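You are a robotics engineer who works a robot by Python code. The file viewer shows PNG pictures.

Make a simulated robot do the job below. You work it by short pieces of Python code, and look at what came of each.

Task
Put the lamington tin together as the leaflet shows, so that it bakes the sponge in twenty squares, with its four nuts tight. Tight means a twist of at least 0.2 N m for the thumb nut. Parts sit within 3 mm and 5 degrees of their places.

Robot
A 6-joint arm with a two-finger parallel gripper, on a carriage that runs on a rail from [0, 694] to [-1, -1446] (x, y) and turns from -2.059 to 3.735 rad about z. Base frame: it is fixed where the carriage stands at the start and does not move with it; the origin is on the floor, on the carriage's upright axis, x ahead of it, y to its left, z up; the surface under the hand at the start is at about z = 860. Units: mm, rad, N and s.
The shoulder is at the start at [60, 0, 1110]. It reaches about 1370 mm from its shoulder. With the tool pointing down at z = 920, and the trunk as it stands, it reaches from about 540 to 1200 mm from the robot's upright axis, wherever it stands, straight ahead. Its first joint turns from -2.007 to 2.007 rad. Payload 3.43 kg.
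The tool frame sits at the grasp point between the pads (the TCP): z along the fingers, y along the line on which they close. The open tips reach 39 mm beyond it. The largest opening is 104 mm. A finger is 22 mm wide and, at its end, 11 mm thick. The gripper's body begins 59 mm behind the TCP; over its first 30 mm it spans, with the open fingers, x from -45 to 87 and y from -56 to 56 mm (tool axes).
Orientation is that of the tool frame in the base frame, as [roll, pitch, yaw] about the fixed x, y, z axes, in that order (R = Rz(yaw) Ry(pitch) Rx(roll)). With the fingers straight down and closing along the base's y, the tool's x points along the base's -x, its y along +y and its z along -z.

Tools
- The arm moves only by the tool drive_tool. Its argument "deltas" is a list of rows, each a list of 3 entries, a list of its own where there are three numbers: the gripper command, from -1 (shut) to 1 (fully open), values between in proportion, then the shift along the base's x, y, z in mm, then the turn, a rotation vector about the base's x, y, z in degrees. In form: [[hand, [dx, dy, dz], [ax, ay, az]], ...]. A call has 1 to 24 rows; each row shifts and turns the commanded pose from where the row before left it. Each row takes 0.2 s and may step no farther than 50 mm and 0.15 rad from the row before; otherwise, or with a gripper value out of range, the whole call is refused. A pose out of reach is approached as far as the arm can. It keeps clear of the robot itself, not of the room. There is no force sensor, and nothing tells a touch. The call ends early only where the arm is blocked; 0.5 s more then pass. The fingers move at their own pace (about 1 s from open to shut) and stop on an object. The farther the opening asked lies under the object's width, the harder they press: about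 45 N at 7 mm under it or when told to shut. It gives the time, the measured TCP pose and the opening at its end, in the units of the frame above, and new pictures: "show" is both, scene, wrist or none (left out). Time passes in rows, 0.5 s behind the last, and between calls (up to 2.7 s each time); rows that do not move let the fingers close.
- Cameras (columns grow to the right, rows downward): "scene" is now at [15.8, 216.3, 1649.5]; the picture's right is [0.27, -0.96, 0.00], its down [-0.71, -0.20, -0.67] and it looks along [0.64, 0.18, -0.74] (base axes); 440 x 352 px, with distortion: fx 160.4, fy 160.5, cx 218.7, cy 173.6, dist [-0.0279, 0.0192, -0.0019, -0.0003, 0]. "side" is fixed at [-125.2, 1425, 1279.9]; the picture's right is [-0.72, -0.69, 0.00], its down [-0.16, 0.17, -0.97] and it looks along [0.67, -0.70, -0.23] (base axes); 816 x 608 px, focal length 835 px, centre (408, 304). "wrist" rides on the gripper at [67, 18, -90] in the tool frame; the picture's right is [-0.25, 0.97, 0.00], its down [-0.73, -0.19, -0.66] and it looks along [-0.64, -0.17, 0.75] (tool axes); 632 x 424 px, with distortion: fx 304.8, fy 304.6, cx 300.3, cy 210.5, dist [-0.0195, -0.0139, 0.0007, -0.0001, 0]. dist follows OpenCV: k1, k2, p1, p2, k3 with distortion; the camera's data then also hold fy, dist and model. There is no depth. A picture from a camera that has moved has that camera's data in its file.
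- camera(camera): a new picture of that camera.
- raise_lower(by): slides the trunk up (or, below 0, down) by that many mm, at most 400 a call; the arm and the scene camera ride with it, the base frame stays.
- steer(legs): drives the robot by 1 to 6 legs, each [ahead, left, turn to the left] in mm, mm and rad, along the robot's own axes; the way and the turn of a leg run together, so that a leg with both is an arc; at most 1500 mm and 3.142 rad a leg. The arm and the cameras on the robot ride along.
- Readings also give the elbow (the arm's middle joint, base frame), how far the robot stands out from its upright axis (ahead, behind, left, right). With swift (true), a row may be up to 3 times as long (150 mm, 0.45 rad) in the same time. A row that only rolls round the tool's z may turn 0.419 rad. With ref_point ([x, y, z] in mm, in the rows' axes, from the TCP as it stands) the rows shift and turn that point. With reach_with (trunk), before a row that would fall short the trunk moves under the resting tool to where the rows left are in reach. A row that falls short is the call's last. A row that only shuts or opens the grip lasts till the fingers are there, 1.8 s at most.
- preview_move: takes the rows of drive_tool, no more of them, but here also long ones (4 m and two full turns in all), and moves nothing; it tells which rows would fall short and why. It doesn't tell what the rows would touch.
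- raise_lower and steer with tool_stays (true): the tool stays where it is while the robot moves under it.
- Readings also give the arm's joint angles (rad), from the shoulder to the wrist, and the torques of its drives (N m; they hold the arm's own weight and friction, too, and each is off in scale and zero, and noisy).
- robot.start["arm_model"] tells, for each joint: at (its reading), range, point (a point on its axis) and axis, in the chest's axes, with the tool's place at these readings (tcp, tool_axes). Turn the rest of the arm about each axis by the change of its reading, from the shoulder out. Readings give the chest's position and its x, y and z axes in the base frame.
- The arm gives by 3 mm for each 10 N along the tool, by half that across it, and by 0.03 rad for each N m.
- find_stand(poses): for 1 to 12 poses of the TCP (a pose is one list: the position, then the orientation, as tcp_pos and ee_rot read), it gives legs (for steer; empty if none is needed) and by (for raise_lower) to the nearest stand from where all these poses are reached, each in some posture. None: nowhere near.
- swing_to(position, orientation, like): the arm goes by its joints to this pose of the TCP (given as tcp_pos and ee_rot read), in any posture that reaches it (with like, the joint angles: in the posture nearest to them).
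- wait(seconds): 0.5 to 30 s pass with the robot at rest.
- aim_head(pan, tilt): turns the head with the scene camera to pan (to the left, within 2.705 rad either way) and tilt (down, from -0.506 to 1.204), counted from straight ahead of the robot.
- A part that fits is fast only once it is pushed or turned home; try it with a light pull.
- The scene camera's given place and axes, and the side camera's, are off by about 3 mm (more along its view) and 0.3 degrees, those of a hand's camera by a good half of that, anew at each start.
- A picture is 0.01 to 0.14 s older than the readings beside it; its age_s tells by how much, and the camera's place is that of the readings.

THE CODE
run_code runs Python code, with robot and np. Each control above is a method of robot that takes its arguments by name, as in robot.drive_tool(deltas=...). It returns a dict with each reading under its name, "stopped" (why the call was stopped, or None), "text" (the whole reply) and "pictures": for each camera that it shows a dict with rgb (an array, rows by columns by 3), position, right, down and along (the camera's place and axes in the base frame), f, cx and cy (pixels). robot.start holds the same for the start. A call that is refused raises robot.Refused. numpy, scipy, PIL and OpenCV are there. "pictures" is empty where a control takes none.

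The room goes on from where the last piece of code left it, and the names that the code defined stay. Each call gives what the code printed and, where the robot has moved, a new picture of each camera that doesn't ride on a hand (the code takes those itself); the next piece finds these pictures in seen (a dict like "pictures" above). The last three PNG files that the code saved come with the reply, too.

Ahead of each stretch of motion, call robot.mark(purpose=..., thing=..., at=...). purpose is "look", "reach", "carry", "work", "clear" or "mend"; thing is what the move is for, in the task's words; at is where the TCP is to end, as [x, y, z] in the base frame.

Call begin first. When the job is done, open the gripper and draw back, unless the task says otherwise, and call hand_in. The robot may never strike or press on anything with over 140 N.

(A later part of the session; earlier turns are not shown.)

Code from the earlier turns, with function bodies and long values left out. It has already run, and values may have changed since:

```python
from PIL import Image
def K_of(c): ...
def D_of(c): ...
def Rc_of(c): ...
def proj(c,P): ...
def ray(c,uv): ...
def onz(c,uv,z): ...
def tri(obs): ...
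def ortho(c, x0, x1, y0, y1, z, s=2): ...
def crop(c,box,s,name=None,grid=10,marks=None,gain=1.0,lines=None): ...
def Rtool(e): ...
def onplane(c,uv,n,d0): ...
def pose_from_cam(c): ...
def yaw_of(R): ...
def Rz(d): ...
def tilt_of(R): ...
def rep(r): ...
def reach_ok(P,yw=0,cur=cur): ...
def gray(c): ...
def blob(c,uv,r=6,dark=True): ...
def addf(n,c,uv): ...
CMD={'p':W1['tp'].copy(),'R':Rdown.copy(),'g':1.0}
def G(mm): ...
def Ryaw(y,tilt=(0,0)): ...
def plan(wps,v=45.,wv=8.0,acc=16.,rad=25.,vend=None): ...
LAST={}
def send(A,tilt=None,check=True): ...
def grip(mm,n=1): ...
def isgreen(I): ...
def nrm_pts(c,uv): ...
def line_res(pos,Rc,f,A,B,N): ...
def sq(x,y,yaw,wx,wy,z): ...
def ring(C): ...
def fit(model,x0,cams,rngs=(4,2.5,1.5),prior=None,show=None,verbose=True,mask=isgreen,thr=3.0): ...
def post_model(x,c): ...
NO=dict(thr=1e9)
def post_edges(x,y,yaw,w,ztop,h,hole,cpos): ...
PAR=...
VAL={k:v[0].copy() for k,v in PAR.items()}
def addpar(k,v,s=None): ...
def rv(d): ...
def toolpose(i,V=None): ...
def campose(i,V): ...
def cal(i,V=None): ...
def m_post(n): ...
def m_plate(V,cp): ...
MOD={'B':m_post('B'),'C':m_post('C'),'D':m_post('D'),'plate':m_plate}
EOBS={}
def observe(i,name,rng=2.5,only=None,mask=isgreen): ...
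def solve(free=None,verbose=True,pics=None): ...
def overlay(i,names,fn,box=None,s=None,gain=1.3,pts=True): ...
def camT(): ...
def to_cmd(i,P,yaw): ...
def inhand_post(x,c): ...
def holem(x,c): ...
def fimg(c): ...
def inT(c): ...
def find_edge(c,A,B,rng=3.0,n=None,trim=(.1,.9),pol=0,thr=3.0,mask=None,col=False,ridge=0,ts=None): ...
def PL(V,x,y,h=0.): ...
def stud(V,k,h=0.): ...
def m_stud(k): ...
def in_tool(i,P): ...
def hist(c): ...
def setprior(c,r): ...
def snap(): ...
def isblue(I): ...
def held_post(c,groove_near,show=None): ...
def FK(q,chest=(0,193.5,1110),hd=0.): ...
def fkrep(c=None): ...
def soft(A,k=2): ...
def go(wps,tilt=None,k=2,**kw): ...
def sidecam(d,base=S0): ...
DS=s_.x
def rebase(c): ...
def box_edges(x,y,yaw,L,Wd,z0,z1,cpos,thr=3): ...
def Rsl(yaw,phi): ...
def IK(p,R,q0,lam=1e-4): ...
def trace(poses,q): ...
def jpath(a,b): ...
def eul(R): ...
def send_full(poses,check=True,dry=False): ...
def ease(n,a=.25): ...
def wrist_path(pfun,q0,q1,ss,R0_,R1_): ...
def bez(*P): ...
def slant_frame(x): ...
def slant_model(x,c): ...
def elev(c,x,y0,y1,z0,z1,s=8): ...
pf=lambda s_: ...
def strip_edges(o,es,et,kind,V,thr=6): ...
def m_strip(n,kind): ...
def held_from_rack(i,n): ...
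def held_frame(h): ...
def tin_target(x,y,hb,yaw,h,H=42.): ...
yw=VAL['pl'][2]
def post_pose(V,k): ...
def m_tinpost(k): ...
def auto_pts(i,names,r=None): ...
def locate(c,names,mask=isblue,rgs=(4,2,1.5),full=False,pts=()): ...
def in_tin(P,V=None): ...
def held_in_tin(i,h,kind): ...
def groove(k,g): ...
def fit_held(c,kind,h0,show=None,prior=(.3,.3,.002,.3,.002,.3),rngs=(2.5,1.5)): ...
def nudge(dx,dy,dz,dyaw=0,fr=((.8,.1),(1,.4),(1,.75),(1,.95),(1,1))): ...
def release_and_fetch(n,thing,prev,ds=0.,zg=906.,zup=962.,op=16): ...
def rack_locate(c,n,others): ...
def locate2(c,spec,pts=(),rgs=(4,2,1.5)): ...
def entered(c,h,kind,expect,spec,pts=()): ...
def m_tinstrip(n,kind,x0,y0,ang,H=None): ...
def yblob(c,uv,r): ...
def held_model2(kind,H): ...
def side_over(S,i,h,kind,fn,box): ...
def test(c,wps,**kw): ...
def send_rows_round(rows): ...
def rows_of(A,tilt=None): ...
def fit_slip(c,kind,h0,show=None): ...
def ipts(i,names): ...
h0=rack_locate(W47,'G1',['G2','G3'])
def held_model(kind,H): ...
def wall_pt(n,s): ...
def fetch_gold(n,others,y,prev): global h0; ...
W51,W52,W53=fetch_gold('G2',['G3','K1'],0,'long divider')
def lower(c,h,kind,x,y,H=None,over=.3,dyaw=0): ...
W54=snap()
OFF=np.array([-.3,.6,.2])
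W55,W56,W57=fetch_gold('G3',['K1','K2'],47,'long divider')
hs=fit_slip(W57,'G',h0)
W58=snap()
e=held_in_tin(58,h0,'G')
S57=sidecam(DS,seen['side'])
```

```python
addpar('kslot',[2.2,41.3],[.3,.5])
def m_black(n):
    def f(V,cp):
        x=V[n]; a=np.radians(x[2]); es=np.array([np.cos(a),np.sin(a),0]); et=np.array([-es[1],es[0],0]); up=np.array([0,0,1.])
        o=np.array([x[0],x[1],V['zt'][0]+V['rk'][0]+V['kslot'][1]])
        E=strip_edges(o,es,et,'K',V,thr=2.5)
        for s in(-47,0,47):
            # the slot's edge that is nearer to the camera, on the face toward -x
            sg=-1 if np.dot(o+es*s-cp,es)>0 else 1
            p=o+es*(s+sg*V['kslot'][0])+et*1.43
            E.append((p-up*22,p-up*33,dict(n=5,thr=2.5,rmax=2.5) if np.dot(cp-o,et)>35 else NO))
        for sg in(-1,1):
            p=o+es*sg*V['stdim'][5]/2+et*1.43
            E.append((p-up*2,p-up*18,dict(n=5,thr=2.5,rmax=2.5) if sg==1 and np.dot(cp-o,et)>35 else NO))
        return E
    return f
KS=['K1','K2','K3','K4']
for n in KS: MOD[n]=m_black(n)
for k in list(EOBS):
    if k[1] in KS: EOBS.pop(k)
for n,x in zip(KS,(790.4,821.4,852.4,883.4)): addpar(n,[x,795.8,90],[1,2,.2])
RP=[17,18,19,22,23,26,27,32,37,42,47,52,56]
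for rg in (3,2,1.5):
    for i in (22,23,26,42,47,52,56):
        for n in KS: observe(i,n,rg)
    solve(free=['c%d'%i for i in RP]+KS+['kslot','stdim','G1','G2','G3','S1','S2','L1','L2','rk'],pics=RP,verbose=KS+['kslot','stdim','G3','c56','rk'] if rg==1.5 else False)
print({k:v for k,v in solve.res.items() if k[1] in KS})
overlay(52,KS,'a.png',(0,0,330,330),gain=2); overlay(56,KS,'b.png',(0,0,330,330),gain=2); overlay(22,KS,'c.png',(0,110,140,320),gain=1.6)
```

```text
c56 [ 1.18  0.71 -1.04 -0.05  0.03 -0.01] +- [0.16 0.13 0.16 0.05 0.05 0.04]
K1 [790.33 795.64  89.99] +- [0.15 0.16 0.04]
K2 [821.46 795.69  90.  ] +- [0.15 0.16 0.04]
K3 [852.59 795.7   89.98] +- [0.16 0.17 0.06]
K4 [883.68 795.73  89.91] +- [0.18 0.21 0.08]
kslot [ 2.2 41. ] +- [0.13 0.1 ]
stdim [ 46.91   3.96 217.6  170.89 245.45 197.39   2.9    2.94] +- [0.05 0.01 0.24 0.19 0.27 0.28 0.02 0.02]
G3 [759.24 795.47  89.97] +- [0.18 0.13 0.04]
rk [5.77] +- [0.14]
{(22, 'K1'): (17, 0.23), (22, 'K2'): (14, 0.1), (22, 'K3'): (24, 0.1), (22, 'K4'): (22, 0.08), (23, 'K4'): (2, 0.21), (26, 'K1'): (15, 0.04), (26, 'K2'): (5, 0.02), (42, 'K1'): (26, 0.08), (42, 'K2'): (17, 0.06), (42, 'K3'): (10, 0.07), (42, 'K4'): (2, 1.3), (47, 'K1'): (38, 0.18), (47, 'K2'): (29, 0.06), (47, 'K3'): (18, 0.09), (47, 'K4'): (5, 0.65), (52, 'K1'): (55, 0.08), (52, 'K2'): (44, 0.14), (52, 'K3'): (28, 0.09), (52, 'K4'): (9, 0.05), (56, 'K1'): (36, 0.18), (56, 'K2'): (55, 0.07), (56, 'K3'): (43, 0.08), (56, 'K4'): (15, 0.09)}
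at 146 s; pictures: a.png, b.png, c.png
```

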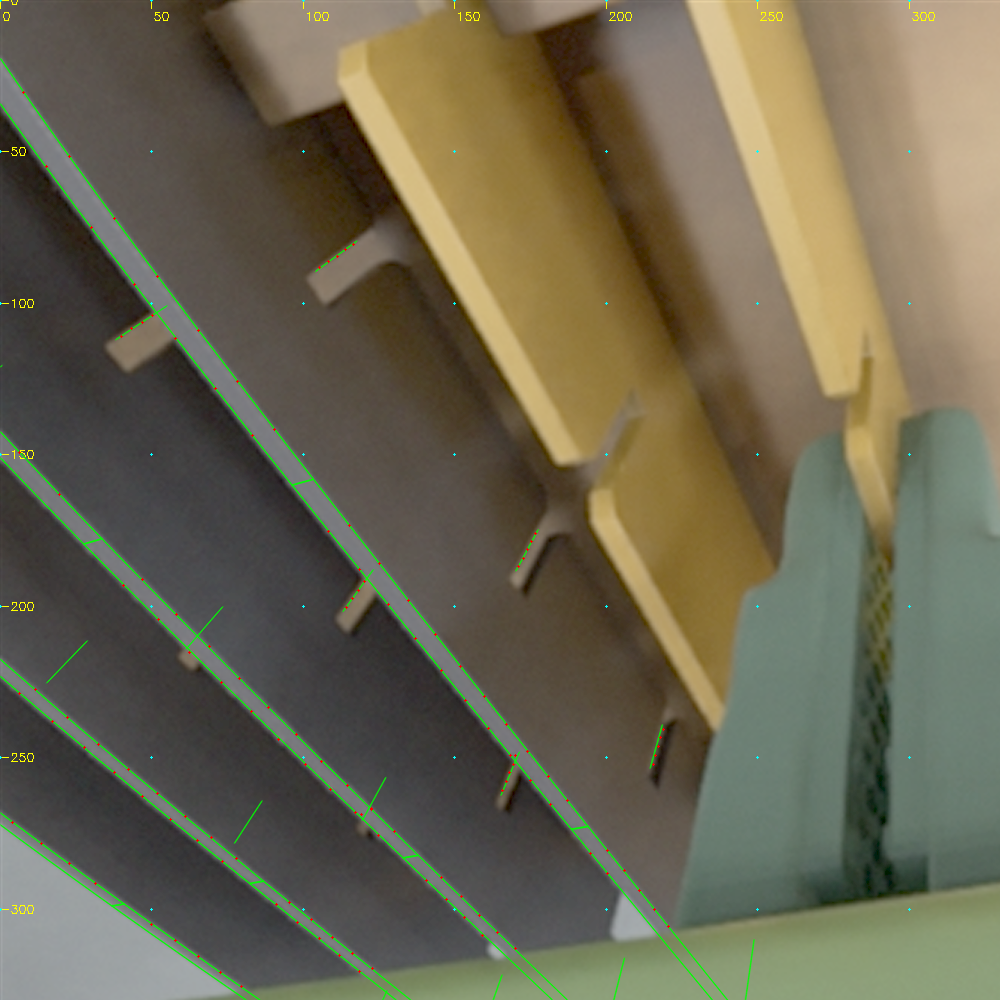

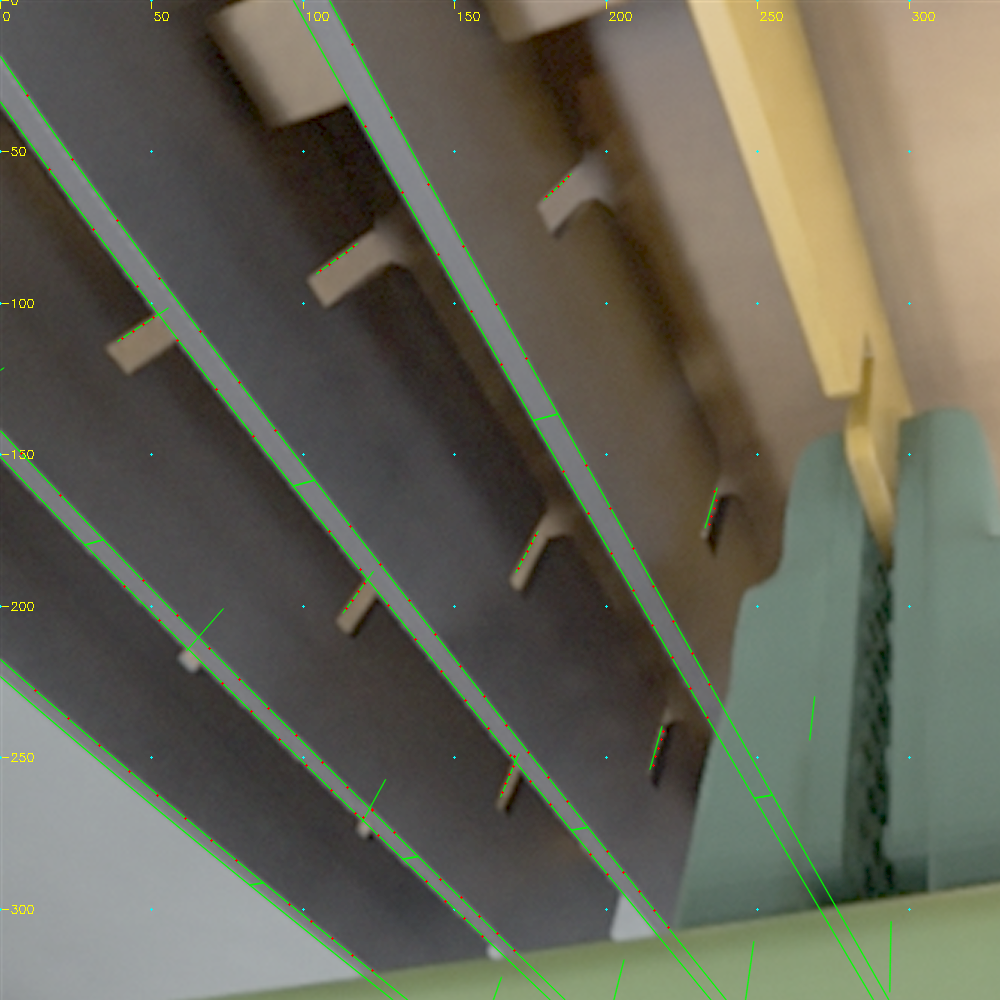

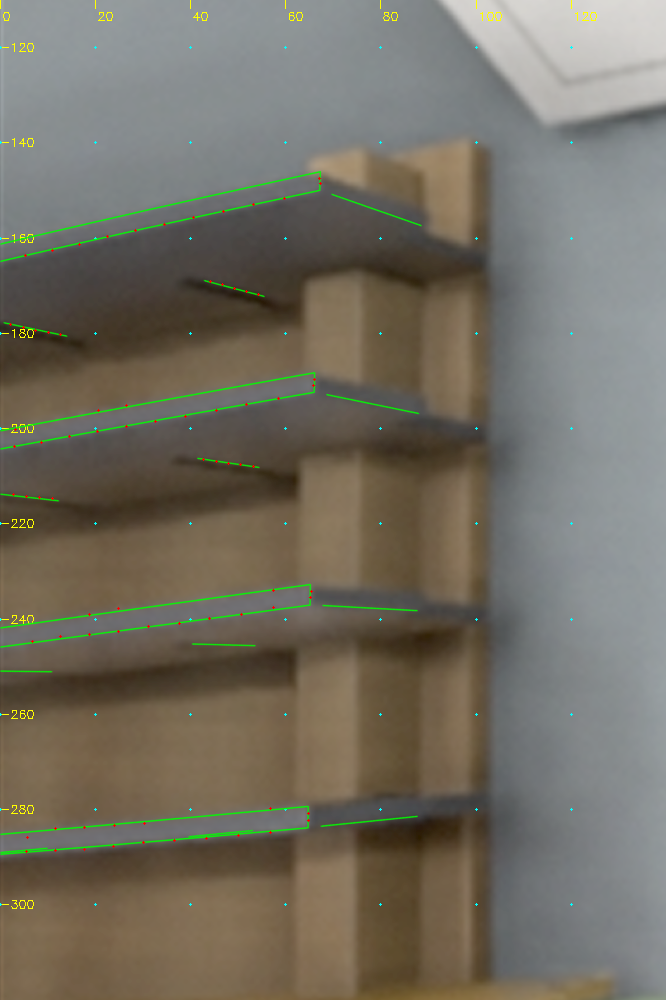

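```python
def fetch_black(n,others,x,prev):
    global h0
    ca,cb=release_and_fetch(n,'cross divider',prev,ds=-23.5)
    if others: h0=rack_locate(cb,n,others)
    else: hist(cb); h0=held_from_rack(cb['id'],n); print(h0)
    hs=fit_slip(cb,'K',h0)
    assert 1<LAST['r']['finger_gap']<4
    h0[1]=.2; h0[3:]=0
    q=tin_target(x,-.2,49,yw+90,h0,41)-OFF
    robot.mark(purpose='carry',thing='cross divider',at=list(q-[0,0,49]))
    go([(CMD['p'][0],CMD['p'][1],980,CMD['yaw'],None,25),(q[0],q[1],980,yw+90,None),(q[0],q[1],q[2],yw+90,None,12)],rad=[18,12])
    return ca,cb,snap()
OFFR=np.array([-.7,.5,.7]); OFF=np.array([0,.3,.2])
W59,W60,W61=fetch_black('K1',['K2','K3','K4'],70.5,'long divider')
locate2(W61,['wL','wF','g1','g2'])
for rg in (3,1.5): observe(61,'g3',rg); solve(free=['g3'],pics=[61],verbose=rg<2)
hs=fit_slip(W61,'K',h0,'a.png'); print(held_in_tin(61,hs,'K')); print(held_in_tin(61,h0,'K'))
overlay(61,['pFL','wL','wF','wN','g1','g2','g3'],'b.png')
```

```text
1 rows; cmd [717.64 466.79 905.9 ] yaw 3.77
t 146.5 tcp [718.2, 466.7, 905.4] yaw 3.87 tilt [0.02 0.17 0.  ] gap 15.9 stop None tq [-0.78, -47.2, -0.75, -7.58, -0.47, -0.47, -0.5]
pic 59 tool by cam [717.34 467.03 905.64] yaw 3.85 tilt [ 0.06  0.12 -0.  ]
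18 rows; cmd [791.03 771.64 905.3 ] yaw 90.00
t 150.5 tcp [791.0, 772.2, 907.2] yaw 89.70 tilt [-0.06 -0.15  0.  ] gap 14.0 stop None tq [-0.91, -57.05, -2.51, -13.8, -0.67, -0.38, -0.35]
q [-0.12, 1.031, 0.0, 1.358, -0.003, 0.749, -0.866] FK-cmd [-0.59 -0.03  0.92] -0.33 [ 0.04 -0.23]
1 rows; cmd [791.03 771.64 905.3 ] yaw 90.00
t 151.3 tcp [791.1, 772.2, 907.0] yaw 90.16 tilt [ 0.   -0.21 -0.  ] gap 2.8 stop None tq [-0.23, -57.39, -2.11, -14.12, -0.59, -0.31, -0.26]
pic 60 tool by cam [790.73 772.42 906.07] yaw 90.29 tilt [ 0.08 -0.24  0.  ]
{(60, 'K2'): (30, 0.11), (60, 'K3'): (43, 0.05), (60, 'K4'): (25, 0.1)}
actual-cmd [-0.19  0.8   0.73  0.21  0.06 -0.21]
from rack [-23.2    0.42  -1.04   0.     0.06   0.22]
fit [-23.2    0.27  -0.96  -0.03   0.06   0.  ] n 51 med res 0.33
16 rows; cmd [794.36 400.87 955.25] yaw 93.77
t 154.9 tcp [794.9, 399.9, 955.8] yaw 93.66 tilt [ 0.12 -0.03 -0.  ] gap 2.8 stop None tq [-2.18, -47.98, -0.75, -10.64, -0.55, -0.49, 0.04]
q [0.257, 0.803, 0.0, 1.855, 0.003, 0.482, -1.316] FK-cmd [ 0.03 -1.37  0.37] -0.20 [ 0.1  -0.06]
pic 61 tool by cam [794.9  399.8  955.25] yaw 93.70 tilt [ 0.13  0.03 -0.  ]
{'wL': (83, 0.17), 'wF': (55, 0.44), 'g1': (69, 0.17), 'g2': (74, 0.14)} sd [0.05 0.04 0.06 0.03 0.03 0.02]
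actual-cmd [ 0.69 -1.13 -0.41 -0.13  0.37  0.09]
g3 [ 0.09 -0.21 -0.01] +- [0.06 0.05 0.05]
fit [-23.2    0.27  -1.89   0.03   0.02  -0.  ] n 62 med res 0.12
[[  70.78 -100.12   48.77]
 [  71.35   97.27   50.02]]
[[  70.82 -100.1    47.89]
 [  71.39   97.28   49.2 ]]
at 155 s; pictures: scene, side, a.png, b.png
```

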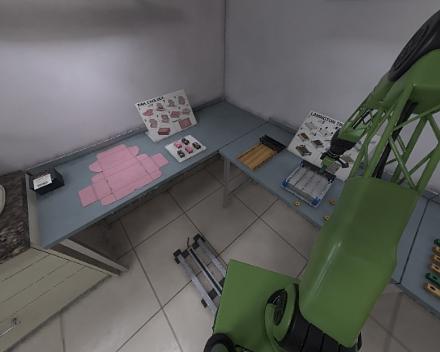

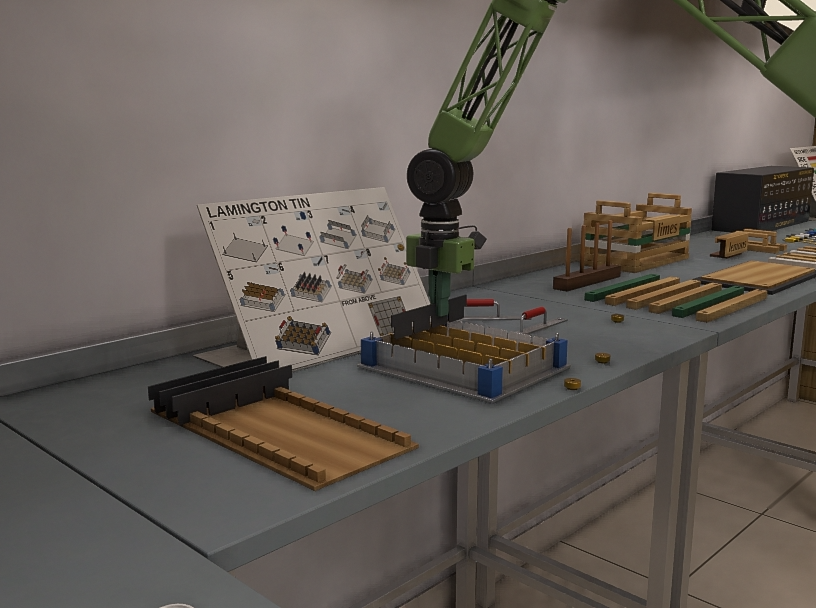

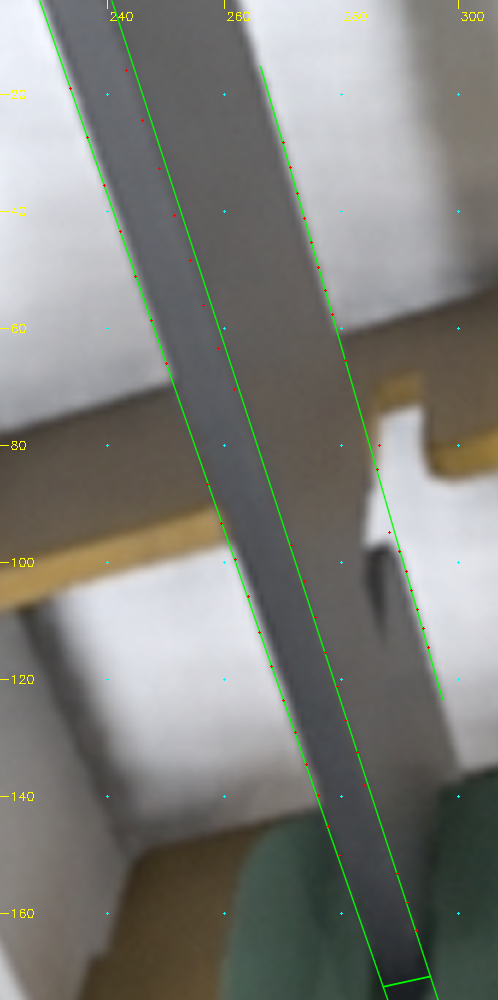

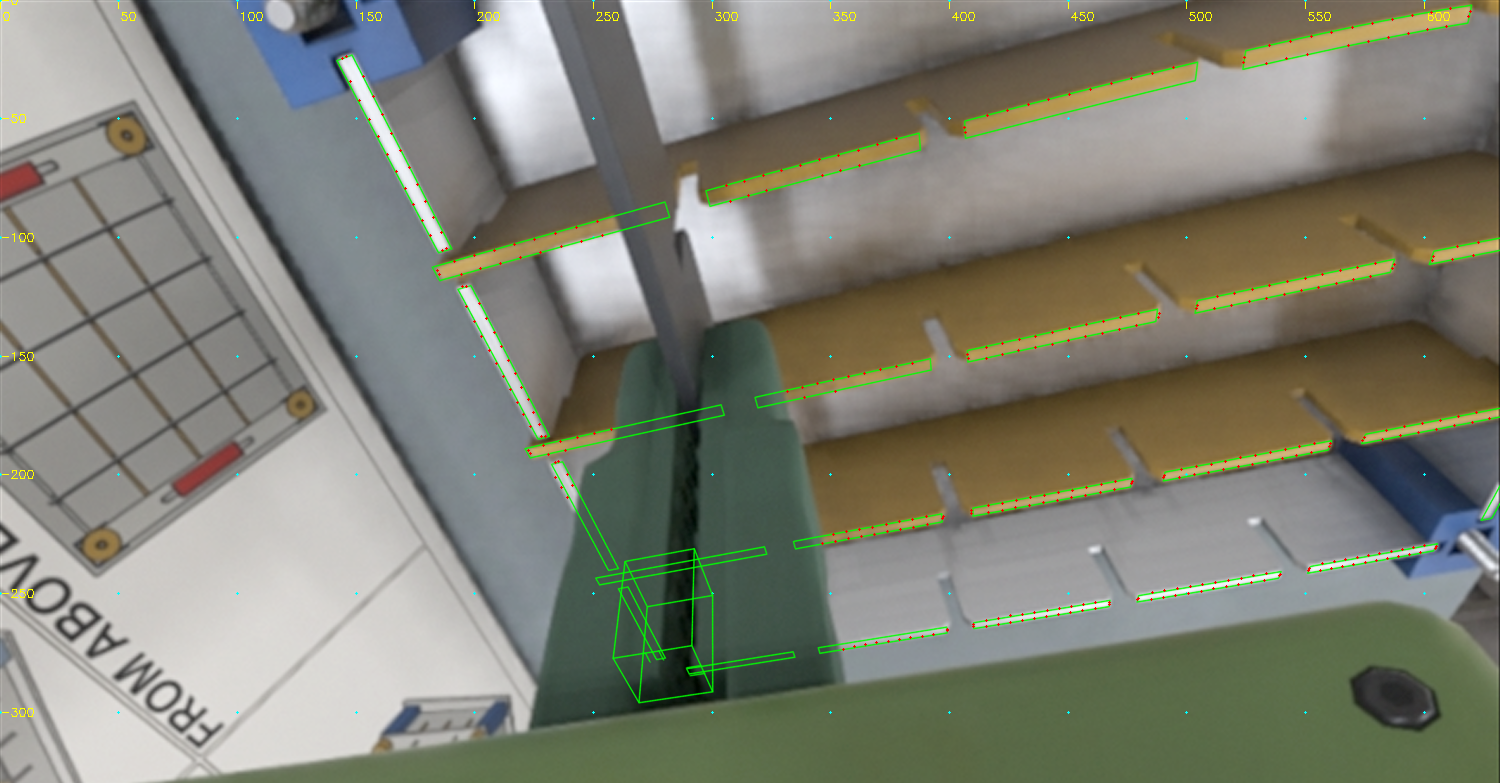

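```python
ipts(61,['iBL','iTL'])
def slot_lines(c,h,fn):
    ct=inT(c); o,es,et,eu=held_frame(h); L=[]
    for s in(-47,):
        for t in(1.45,-1.45):
            pts=[(-10,41),(-4.2,41),(-2.2,38.5),(-2.2,20.5),(2.2,20.5),(2.2,38.5),(4.2,41),(10,41)]
            if t<0: pts=pts[:3]+pts[-3:]
            L.append(proj(ct,np.array([o+es*(s+a)-eu*b+et*t for a,b in pts])))
    im=crop(c,(262,65,312,130),14,None,10,lines=L,gain=1.8); im2=crop(c,(262,65,312,130),14,None,10,gain=1.8)
    Image.fromarray(np.hstack([im,im2])).save(fn)
slot_lines(W61,h0,'a.png')
for k in list(EOBS):
    if k[1] in('wL','wR','wF','wN','g1','g2','g3') and k[0]<57: EOBS.pop(k)
auto_pts(57,['h1a']); auto_pts(58,['h1a'])
for rg in (2.5,1.5):
    for n in('wL','wF','g1','g2','g3','wN'): observe(61,n,rg)
    observe(61,'pFR',rg,only=[0,3,6,9]); observe(61,'pNL',rg,only=[0,3,6,9]); observe(57,'pFL',rg,only=[0,3,6,9]); observe(57,'plate',rg,only=[2],mask=isblue)
    solve(free=['c57','c58','c61','wL','wR','wF','wN','g1','g2','g3'],pics=[57,58,61],verbose=rg<2)
print(solve.res); print(held_in_tin(61,h0,'K'))
```

```text
c57 [ 0.43 -0.03 -0.55  0.15 -0.07  0.07] +- [0.09 0.08 0.06 0.03 0.03 0.02]
c58 [ 0.12 -0.87 -0.48  0.   -0.01 -0.04] +- [0.08 0.07 0.05 0.03 0.03 0.03]
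c61 [-0.03  0.01 -0.09  0.24 -0.03 -0.06] +- [0.06 0.05 0.06 0.03 0.02 0.02]
wL [ 0.82  0.12 -0.  ] +- [0.08 0.07 0.03]
wR [-0.64  0.86  0.01] +- [0.09 0.09 0.07]
wF [-0.16  0.27  0.08] +- [0.06 0.07 0.06]
wN [-0.24  0.3   0.11] +- [0.23 0.36 0.25]
g1 [-1.31 -0.25  0.15] +- [0.07 0.06 0.03]
g2 [-0.29 -0.37  0.12] +- [0.07 0.06 0.03]
g3 [-0.07  0.05  0.08] +- [0.09 0.08 0.06]
{(57, 'wL'): (81, 0.28), (57, 'wR'): (83, 0.16), (57, 'wF'): (44, 0.46), (57, 'g1'): (97, 0.1), (57, 'pFR'): (35, 0.1), (57, 'plate'): (29, 0.62), (57, 'g2'): (48, 0.17), (58, 'wL'): (51, 0.31), (58, 'wR'): (32, 0.56), (58, 'g1'): (56, 0.07), (58, 'g2'): (59, 0.14), (61, 'wL'): (85, 0.16), (61, 'wF'): (55, 0.24), (61, 'g1'): (69, 0.15), (61, 'g2'): (74, 0.09), (61, 'g3'): (82, 0.14), (61, 'wN'): (4, 0.12), (61, 'pFR'): (42, 0.17), (61, 'pNL'): (31, 0.37), (57, 'pFL'): (41, 0.15), (57, 'h1a'): (2, 0.31), (61, 'iBL'): (2, 0.1), (61, 'iTL'): (2, 0.22)}
[[  70.71 -100.03   48.22]
 [  71.27   97.36   49.49]]
at 155 s; pictures: a.png
```

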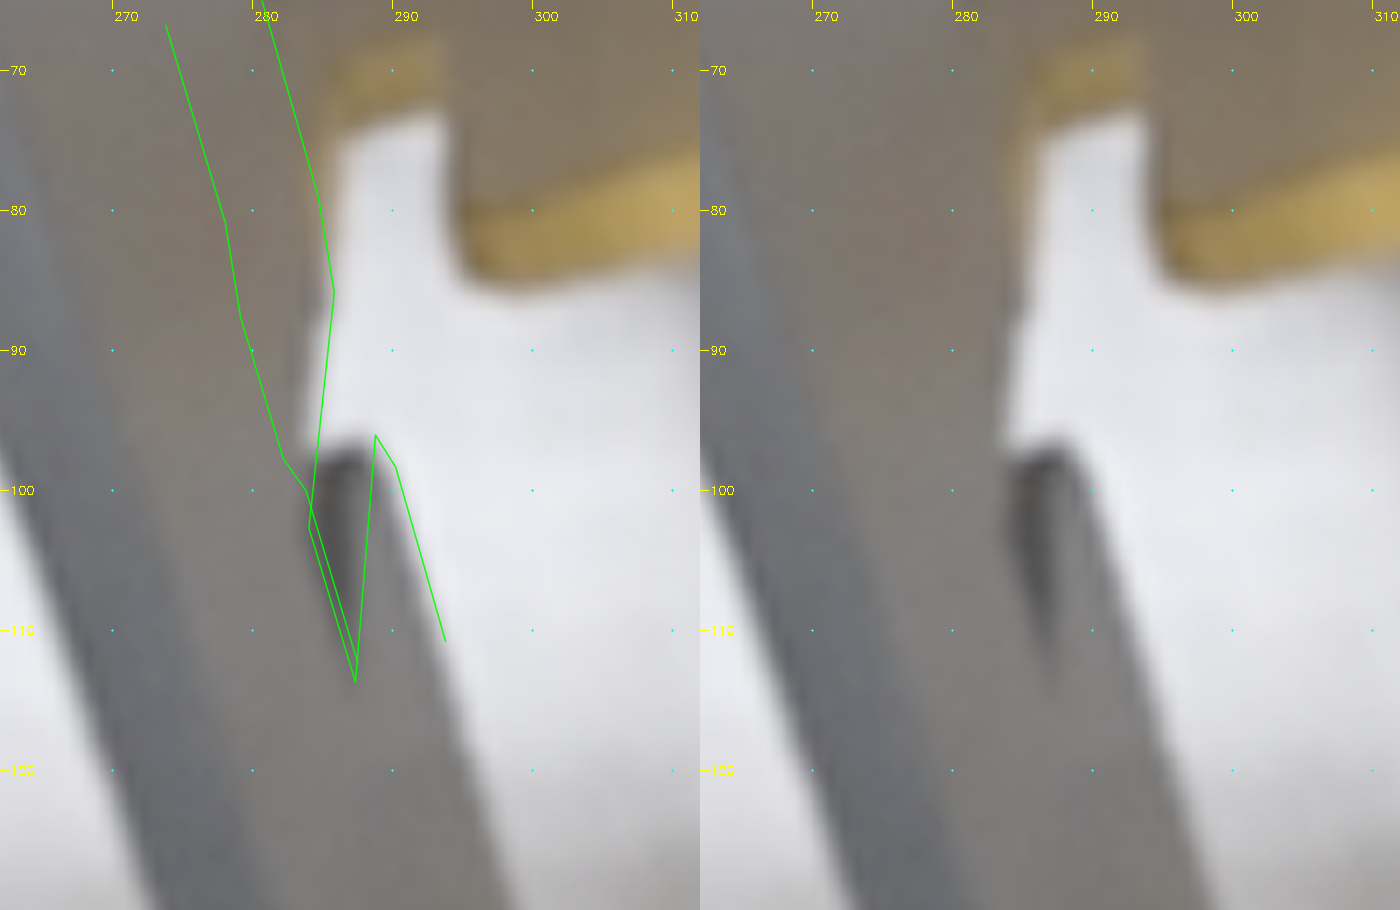

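```python
def lower_black(c,h,x,y,spec):
    e=held_in_tin(c['id'],h,'K'); m=e.mean(0); D=m[2]-15
    hs=[m[2]-2.5,42,36,29,23,18,15.5,15]
    print('ends',e,'move',x-m[0],y-m[1])
    nudge(x-m[0],y-m[1],-D,fr=[(min(1,.7+.3*j),(m[2]-z)/D) for j,z in enumerate(hs)])
    c2=snap(); locate2(c2,spec); hh=fit_slip(c2,'K',h); e=held_in_tin(c2['id'],h,'K'); print(e)
    if abs(e[:,2].mean()-15)<1.8 and abs(e[0,2]-e[1,2])<2.5 and abs(hh[2]-h[2])<1.8:
        m=e.mean(0)
        nudge(np.clip(x-m[0],-.5,.5),np.clip(y-m[1],-.5,.5),-m[2]-.5,fr=((.7,.15),(1,.5),(1,.82),(1,.97),(1,1)))
        c3=snap(); locate2(c3,spec); hh=fit_slip(c3,'K',h); print(held_in_tin(c3['id'],h,'K')); return c3
    print('NOT ENTERED'); return c2
h0[2]=-1.3
c=lower_black(W61,h0,70.3,-.1,['wF','g1','g2','g3'])
overlay(c['id'],['wL','wF','g1','g2','g3'],'b.png')
```

```text
ends [[  70.71 -100.03   48.47]
 [  71.27   97.36   49.75]] move -0.6925796202823591 1.235509229383362
8 rows; cmd [793.59 402.05 921.14] yaw 93.77
t 156.7 tcp [794.6, 402.2, 920.2] yaw 93.60 tilt [ 0.06  0.04 -0.  ] gap 2.8 stop None tq [-1.41, -49.56, -1.15, -10.29, -0.47, -0.53, -0.35]
q [0.253, 0.846, 0.0, 1.859, 0.003, 0.436, -1.314] FK-cmd [-0.12  0.41 -0.21] -0.09 [ 0.08 -0.01]
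pic 62 tool by cam [794.56 402.89 921.93] yaw 93.76 tilt [0.11 0.01 0.  ]
{'wF': (55, 0.21), 'g1': (57, 0.18), 'g2': (66, 0.22), 'g3': (65, 0.24)} sd [0.05 0.04 0.06 0.04 0.04 0.02]
actual-cmd [ 1.02 -0.22 -0.8  -0.14  0.17  0.02]
fit [-23.2    0.27  -1.9    0.12   0.01  -0.  ] n 53 med res 0.13
[[ 70.54 -98.13  13.92]
 [ 71.15  99.26  14.49]]
5 rows; cmd [793.12 401.52 906.43] yaw 93.77
t 157.8 tcp [792.5, 402.0, 907.2] yaw 93.60 tilt [ 0.11  0.04 -0.  ] gap 2.8 stop None tq [-1.2, -50.04, -0.93, -8.68, -0.41, -0.53, -0.34]
q [0.255, 0.862, 0.0, 1.864, 0.003, 0.415, -1.314] FK-cmd [-0.77 -1.1   0.81] -0.20 [ 0.08 -0.01]
pic 63 tool by cam [793.13 401.06 908.09] yaw 93.69 tilt [ 0.23 -0.05 -0.  ]
{'wF': (56, 0.21), 'g1': (47, 0.12), 'g2': (61, 0.16), 'g3': (33, 0.4)} sd [0.04 0.04 0.05 0.03 0.03 0.03]
actual-cmd [ 0.62 -0.53  0.75 -0.13  0.18 -0.01]
fit [-23.2    0.27  -2.17   1.03   0.    -0.  ] n 49 med res 0.38
[[ 69.65 -98.91   0.75]
 [ 70.23  98.48   1.38]]
at 158 s; pictures: scene, side, b.png
```

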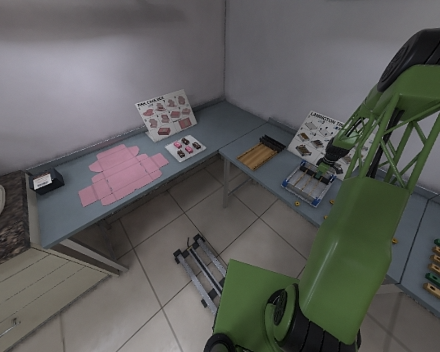

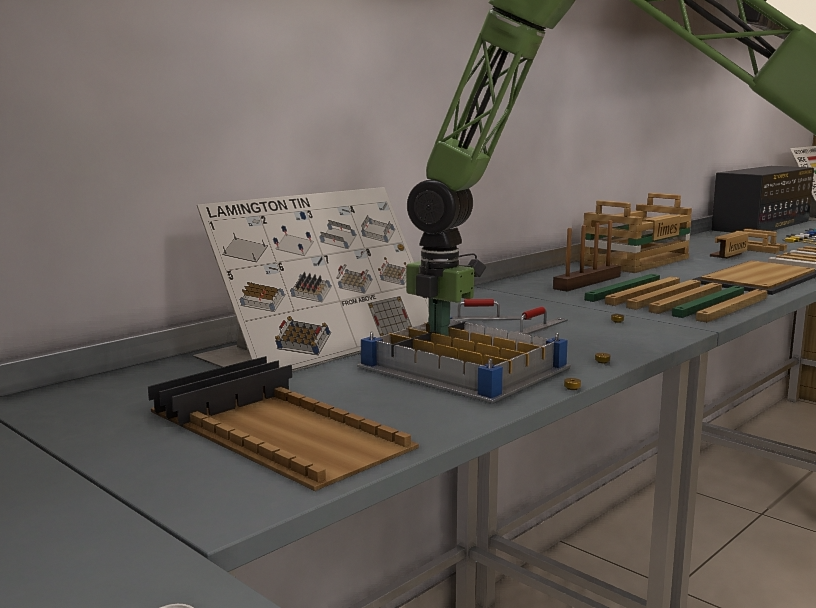

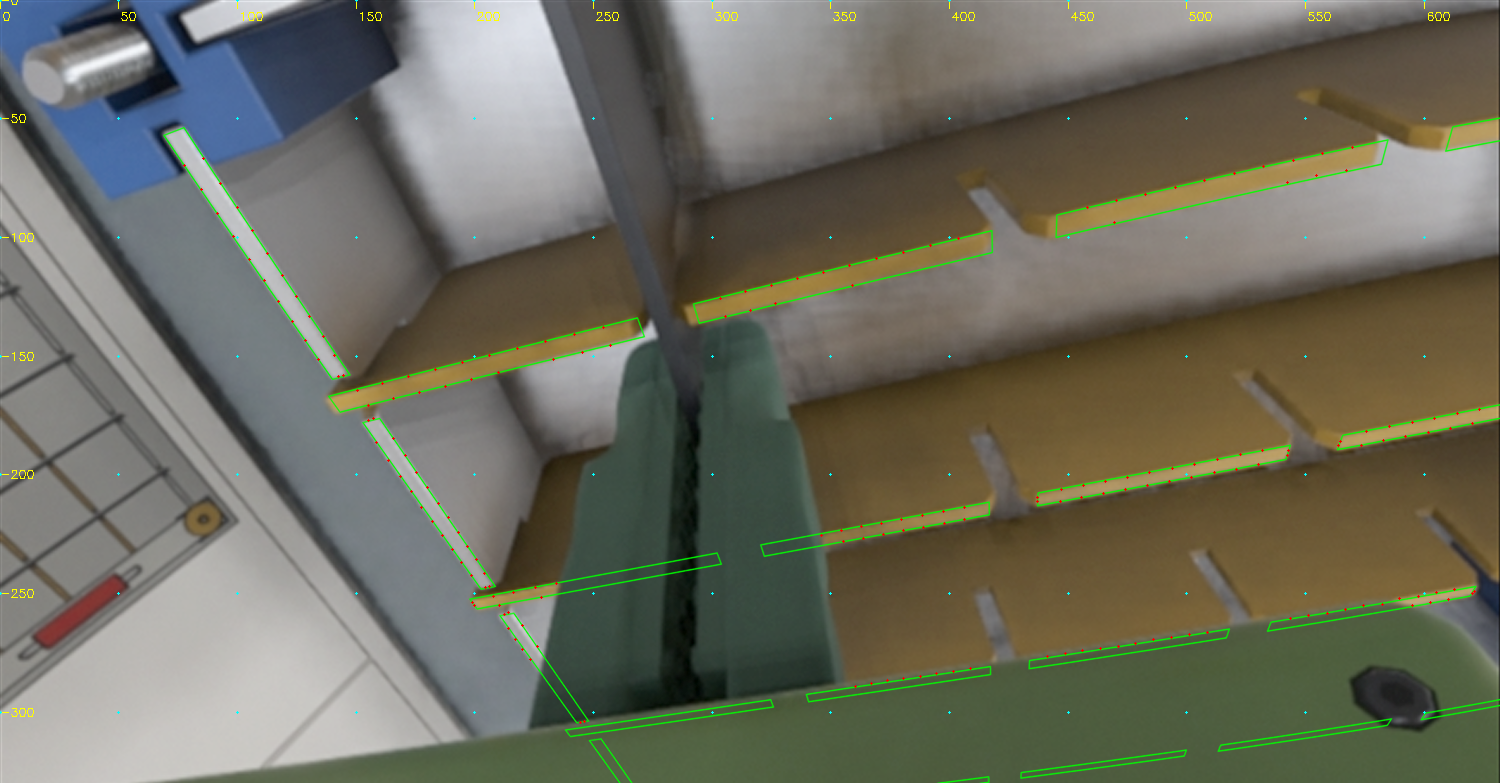

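```python
for j,x in enumerate((70.5,23.5,-23.5,-70.5)): m_tinstrip('k%d'%(j+1),'K',x,0,90,41.3)
OFFR=np.array([-.5,.6,.7]); OFF=np.array([0.4,-.2,0])
W64,W65,W66=fetch_black('K2',['K3','K4'],23.5,'cross divider')
def relocate(c,fixed,loose,pts=()):
    i=c['id']; ipts(i,['iBL','iTL'])
    locate2(c,fixed+loose,pts)
    old={n:(PAR[n][0].copy(),PAR[n][1].copy()) for n in loose}
    for n in loose: PAR[n]=[VAL[n].copy(),np.array([.5,.3,.1])]
    for rg in(2.5,1.5):
        for n in loose: observe(i,n,rg)
        solve(free=['c%d'%i]+loose,pics=[i],verbose=loose if rg<2 else False)
    for n in loose: PAR[n]=list(old[n])
    print({k[1]:v for k,v in solve.res.items() if k[0]==i})
TOP=[0,3,6,9]
relocate(W66,[('pFR',TOP),('pFL',TOP),('pNL',TOP),('pNR',TOP)],['wL','wF','wN','g1','g2','g3','k1'])
hs=fit_slip(W66,'K',h0); print(held_in_tin(66,h0,'K')); slot_lines(W66,h0,'a.png')
overlay(66,['pFL','pFR','pNL','wL','wF','wN','g1','g2','g3','k1'],'b.png')
```

```text
1 rows; cmd [793.12 401.52 906.43] yaw 93.77
t 158.4 tcp [792.5, 402.0, 906.8] yaw 93.60 tilt [ 0.12 -0.03  0.  ] gap 15.8 stop None tq [-0.49, -49.05, -1.7, -9.4, -0.42, -0.37, -0.27]
pic 64 tool by cam [793.64 400.39 906.47] yaw 93.68 tilt [ 0.07  0.02 -0.  ]
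16 rows; cmd [821.96 771.59 905.3 ] yaw 90.00
t 162.0 tcp [821.3, 772.3, 905.9] yaw 90.05 tilt [0.06 0.03 0.  ] gap 14.3 stop None tq [-0.71, -57.95, -1.14, -15.93, -0.51, -0.58, -0.31]
q [-0.099, 1.059, 0.0, 1.279, -0.002, 0.803, -0.895] FK-cmd [-0.86 -1.19  1.71] 0.08 [-0.04 -0.08]
1 rows; cmd [821.96 771.59 905.3 ] yaw 90.00
t 162.7 tcp [821.3, 772.2, 905.7] yaw 90.05 tilt [ 0.06 -0.09 -0.  ] gap 2.8 stop None tq [-0.99, -58.83, -0.86, -16.13, -0.59, -0.53, -0.2]
pic 65 tool by cam [821.69 771.9  906.59] yaw 90.11 tilt [ 0.04 -0.14 -0.  ]
{(65, 'K3'): (27, 0.12), (65, 'K4'): (29, 0.12)}
actual-cmd [-0.96 -0.25  0.58  0.11  0.05 -0.11]
from rack [-24.35  -0.51  -1.19   0.     0.05   0.11]
fit [-24.35   0.27  -1.76   1.25   0.05  -0.  ] n 47 med res 0.28
17 rows; cmd [747.14 397.1  955.3 ] yaw 93.77
t 166.2 tcp [746.1, 398.6, 955.8] yaw 93.83 tilt [-0.    0.03  0.  ] gap 2.8 stop None tq [-1.56, -46.7, -2.23, -7.54, -0.57, -0.34, -0.22]
q [0.239, 0.766, 0.0, 1.965, -0.002, 0.41, -1.297] FK-cmd [-0.43  0.09  2.  ] 0.00 [-0.03 -0.05]
pic 66 tool by cam [748.   396.87 956.39] yaw 93.79 tilt [-0.1  -0.04 -0.  ]
{'pFR': (66, 0.22), 'pFL': (21, 0.42), 'pNL': (49, 0.45), 'wL': (56, 0.34), 'wF': (96, 0.21), 'wN': (72, 0.21), 'g1': (86, 0.17), 'g2': (91, 0.29), 'g3': (79, 0.17), 'k1': (26, 0.68), 'iBL': (2, 0.5)} sd [0.05 0.02 0.03 0.02 0.02 0.01]
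actual-cmd [ 0.96 -0.56  1.13 -0.01  0.11  0.11]
wL [-0.05 -0.6   0.  ] +- [0.09 0.12 0.08]
wF [-0.24  0.27  0.05] +- [0.06 0.07 0.05]
wN [-0.68  0.27  0.04] +- [0.1  0.09 0.06]
g1 [-0.66 -0.17  0.21] +- [0.09 0.06 0.03]
g2 [-0.39 -0.17  0.17] +- [0.08 0.07 0.03]
g3 [-0.52 -0.09  0.12] +- [0.1  0.08 0.04]
k1 [ 0.    0.48 -0.12] +- [0.5  0.09 0.06]
{'pFR': (66, 0.15), 'pFL': (21, 0.25), 'pNL': (49, 0.24), 'wL': (65, 0.07), 'wF': (95, 0.13), 'wN': (72, 0.15), 'g1': (92, 0.18), 'g2': (93, 0.12), 'g3': (79, 0.12), 'k1': (33, 0.22), 'iBL': (2, 0.41)}
fit [-24.35   0.27  -1.89   0.06   0.02  -0.  ] n 64 med res 0.14
[[ 23.58 -99.16  50.11]
 [ 23.75  98.24  50.25]]
at 166 s; pictures: scene, side, a.png, b.png
```

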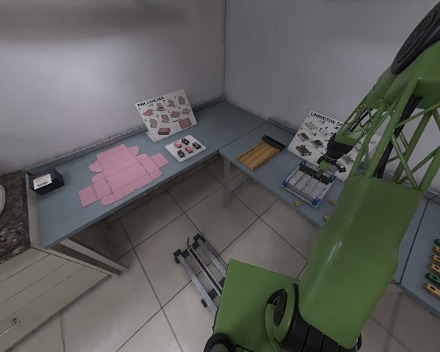

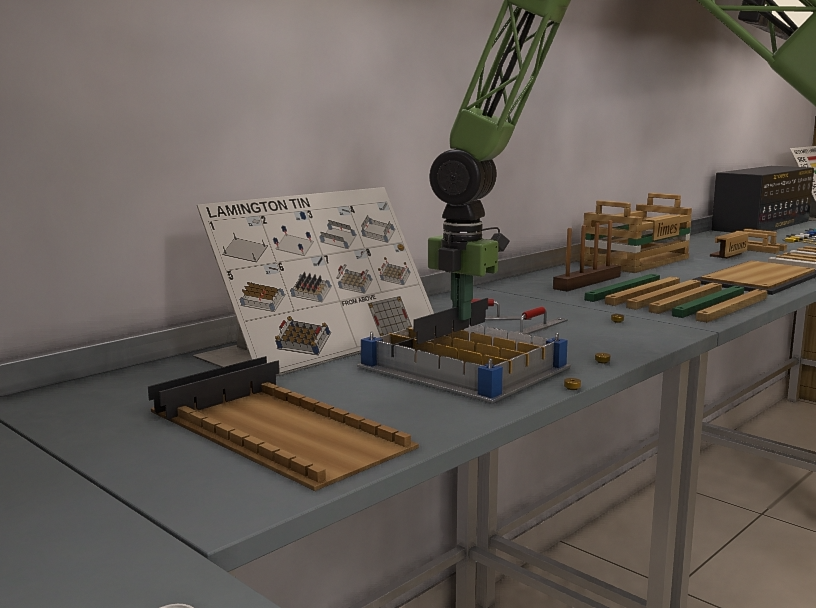

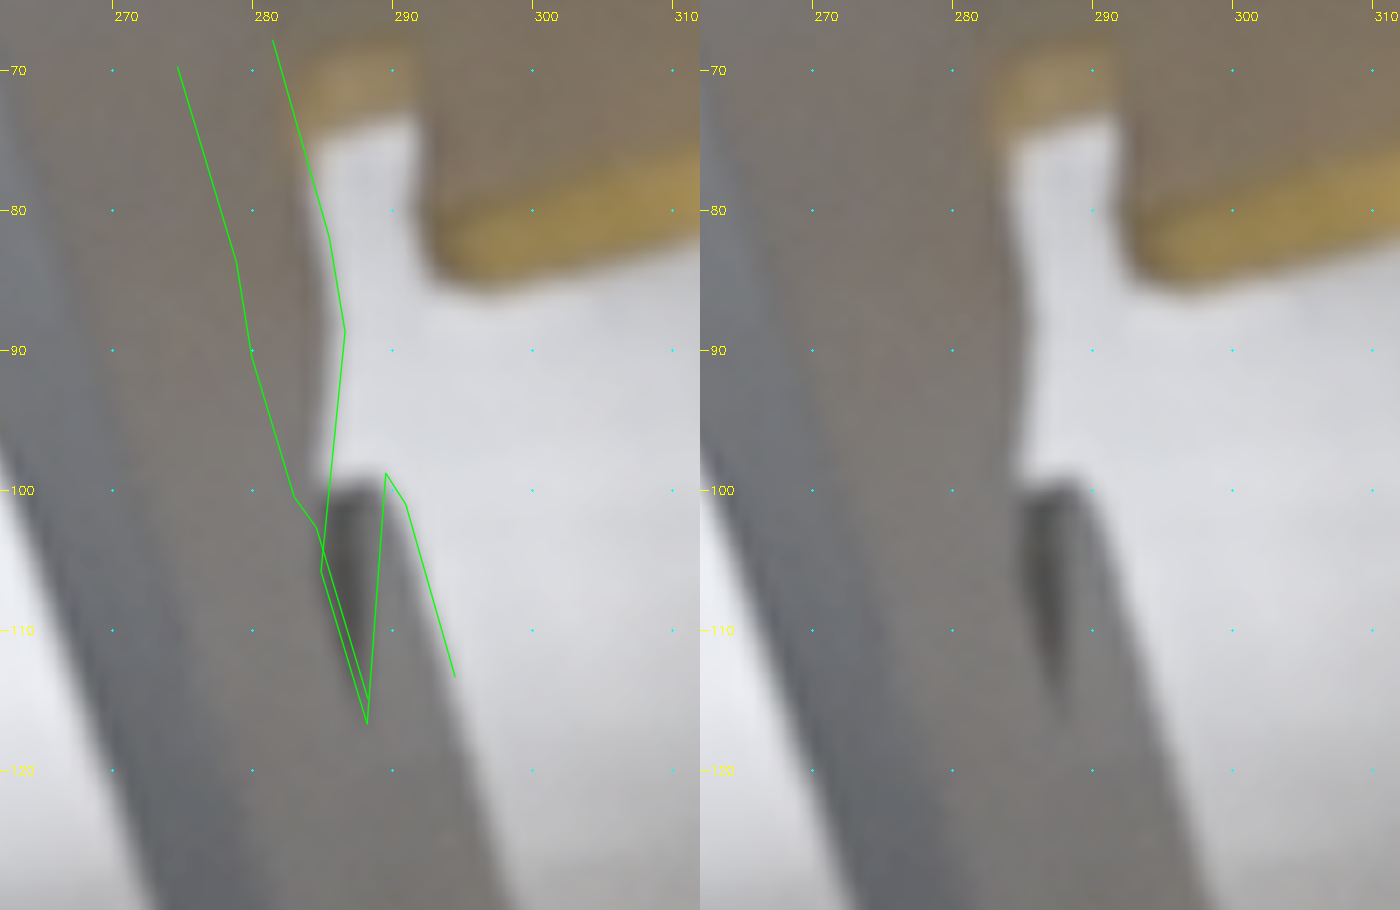

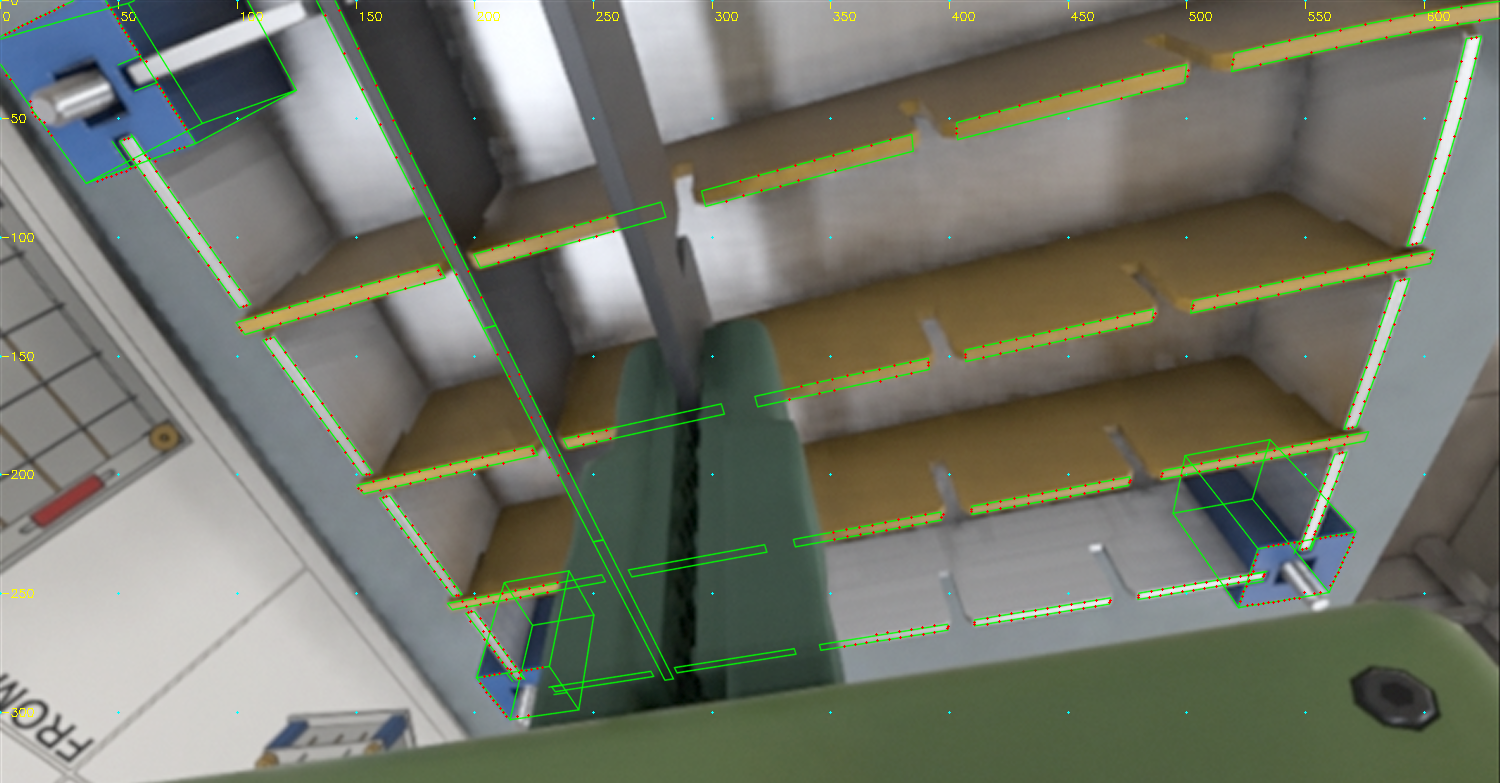

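```python
h0[2]=-1.5
def black_home(c,h,x,y=-.15):
    lower(c,h,'K',x,y,over=.9)
    c2=snap(); locate2(c2,['g1','g2']); hh=fit_slip(c2,'K',h); e=held_in_tin(c2['id'],h,'K'); print(e)
    ok=e[:,2].max()<2 and abs(hh[2]-h[2])<1.8
    overlay(c2['id'],['g1','g2'],'c.png'); assert ok
    return c2
black_home(W66,h0,23.1)
OFFR=np.array([-.7,.2,.7]); OFF=np.array([0.5,-.2,.4])
_,Wg,Wh=fetch_black('K3',['K4'],-23.9,'cross divider')
relocate(Wh,[('pFR',TOP),('pFL',TOP),('pNL',TOP),('pNR',TOP)],['wL','wF','wN','g1','g2','g3','k1','k2'])
hs=fit_slip(Wh,'K',h0); print(held_in_tin(Wh['id'],h0,'K')); slot_lines(Wh,h0,'a.png')
overlay(Wh['id'],['pFL','pFR','pNL','wL','wF','wN','g1','g2','g3','k1','k2'],'b.png')
```

```text
ends [[ 23.58 -99.16  50.42]
 [ 23.75  98.24  50.56]] move -0.565015738527034 0.31015592968000616
10 rows; cmd [746.56 397.38 903.91] yaw 93.77
t 168.4 tcp [745.8, 396.7, 907.6] yaw 93.83 tilt [-0.    0.03  0.  ] gap 2.8 stop None tq [-0.09, -43.14, -1.05, -6.34, -0.35, -0.45, -0.47]
q [0.239, 0.833, 0.0, 1.97, 0.0, 0.337, -1.299] FK-cmd [0.67 0.18 2.86] 0.01 [ 0.03 -0.09]
pic 67 tool by cam [746.56 395.87 907.64] yaw 93.83 tilt [ 0.03 -0.04 -0.  ]
{'g1': (89, 0.16), 'g2': (80, 0.12)} sd [0.03 0.03 0.04 0.04 0.03 0.02]
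actual-cmd [ 0.78 -0.6   2.42 -0.06  0.05 -0.12]
fit [-24.35   0.27  -2.3    0.97   0.    -0.  ] n 53 med res 0.45
[[ 23.24 -98.98   0.29]
 [ 23.56  98.41   0.42]]
1 rows; cmd [746.56 397.38 903.91] yaw 93.77
t 169.1 tcp [747.0, 396.8, 905.4] yaw 93.83 tilt [-0.    0.03  0.  ] gap 15.8 stop None tq [-1.34, -46.06, -0.56, -6.27, -0.54, -0.54, -0.39]
pic 68 tool by cam [746.16 395.97 905.12] yaw 93.79 tilt [ 0.1  -0.01 -0.  ]
16 rows; cmd [853.29 772.   905.3 ] yaw 90.00
t 172.6 tcp [852.6, 772.6, 908.2] yaw 90.27 tilt [-0.11 -0.09  0.  ] gap 13.9 stop None tq [-1.77, -58.88, -0.83, -16.63, -0.35, -0.56, -0.34]
q [-0.082, 1.094, 0.0, 1.187, -0.003, 0.862, -0.915] FK-cmd [-1.69  0.55  0.85] 0.28 [-0.15 -0.02]
1 rows; cmd [853.29 772.   905.3 ] yaw 90.00
t 173.3 tcp [852.9, 772.0, 906.1] yaw 90.16 tilt [-0.11 -0.09  0.  ] gap 2.8 stop None tq [-1.53, -60.39, -2.13, -16.84, -0.5, -0.32, -0.31]
pic 69 tool by cam [852.26 773.94 905.41] yaw 90.32 tilt [-0.1  -0.09 -0.  ]
{(69, 'K4'): (18, 0.06)}
actual-cmd [-0.5   0.69  0.44  0.22 -0.1  -0.09]
from rack [-23.01   0.11  -1.39   0.    -0.1    0.24]
fit [-23.01   0.27  -2.07   0.26  -0.09  -0.  ] n 46 med res 0.55
17 rows; cmd [699.66 395.3  954.7 ] yaw 93.77
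t 177.1 tcp [699.2, 395.1, 955.7] yaw 93.71 tilt [ 0.06 -0.03 -0.  ] gap 2.8 stop None tq [-1.06, -44.46, -1.46, -7.14, -0.42, -0.42, -0.25]
q [0.222, 0.737, 0.0, 2.072, 0.005, 0.332, -1.281] FK-cmd [-0.34 -1.73  0.84] -0.31 [0.1 0. ]
pic 70 tool by cam [698.97 394.6  955.66] yaw 93.53 tilt [ 0.22 -0.01 -0.  ]
{'pFL': (30, 0.24), 'pNL': (45, 0.32), 'wL': (62, 0.12), 'wF': (83, 0.33), 'wN': (74, 0.27), 'g1': (102, 0.16), 'g2': (98, 0.15), 'g3': (78, 0.13), 'k1': (53, 0.2), 'k2': (35, 0.42), 'iBL': (2, 0.34)} sd [0.04 0.02 0.03 0.02 0.02 0.01]
actual-cmd [ 0.25 -1.14  0.36 -0.23  0.25 -0.08]
wL [-0.19 -0.73 -0.03] +- [0.1  0.11 0.06]
wF [-0.09  0.67  0.09] +- [0.1  0.1  0.06]
wN [-0.58  0.44  0.02] +- [0.12 0.09 0.05]
g1 [-0.11 -0.05  0.22] +- [0.1  0.09 0.03]
g2 [-0.11 -0.07  0.18] +- [0.1  0.09 0.03]
g3 [-0.15 -0.04  0.14] +- [0.11 0.09 0.04]
k1 [-0.54  0.32 -0.14] +- [0.1  0.09 0.05]
k2 [-0.   -0.29  0.01] +- [0.5  0.11 0.06]
{'pFL': (30, 0.1), 'pNL': (45, 0.23), 'wL': (62, 0.08), 'wF': (83, 0.23), 'wN': (74, 0.21), 'g1': (107, 0.16), 'g2': (98, 0.13), 'g3': (78, 0.1), 'k1': (54, 0.08), 'k2': (34, 0.24), 'iBL': (2, 0.12)}
fit [-23.01   0.27  -2.2    0.05   0.01  -0.  ] n 66 med res 0.14
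[[-24.34 -99.59  48.85]
 [-23.59  97.8   49.46]]
at 177 s; pictures: scene, side, c.png, a.png, b.png
```

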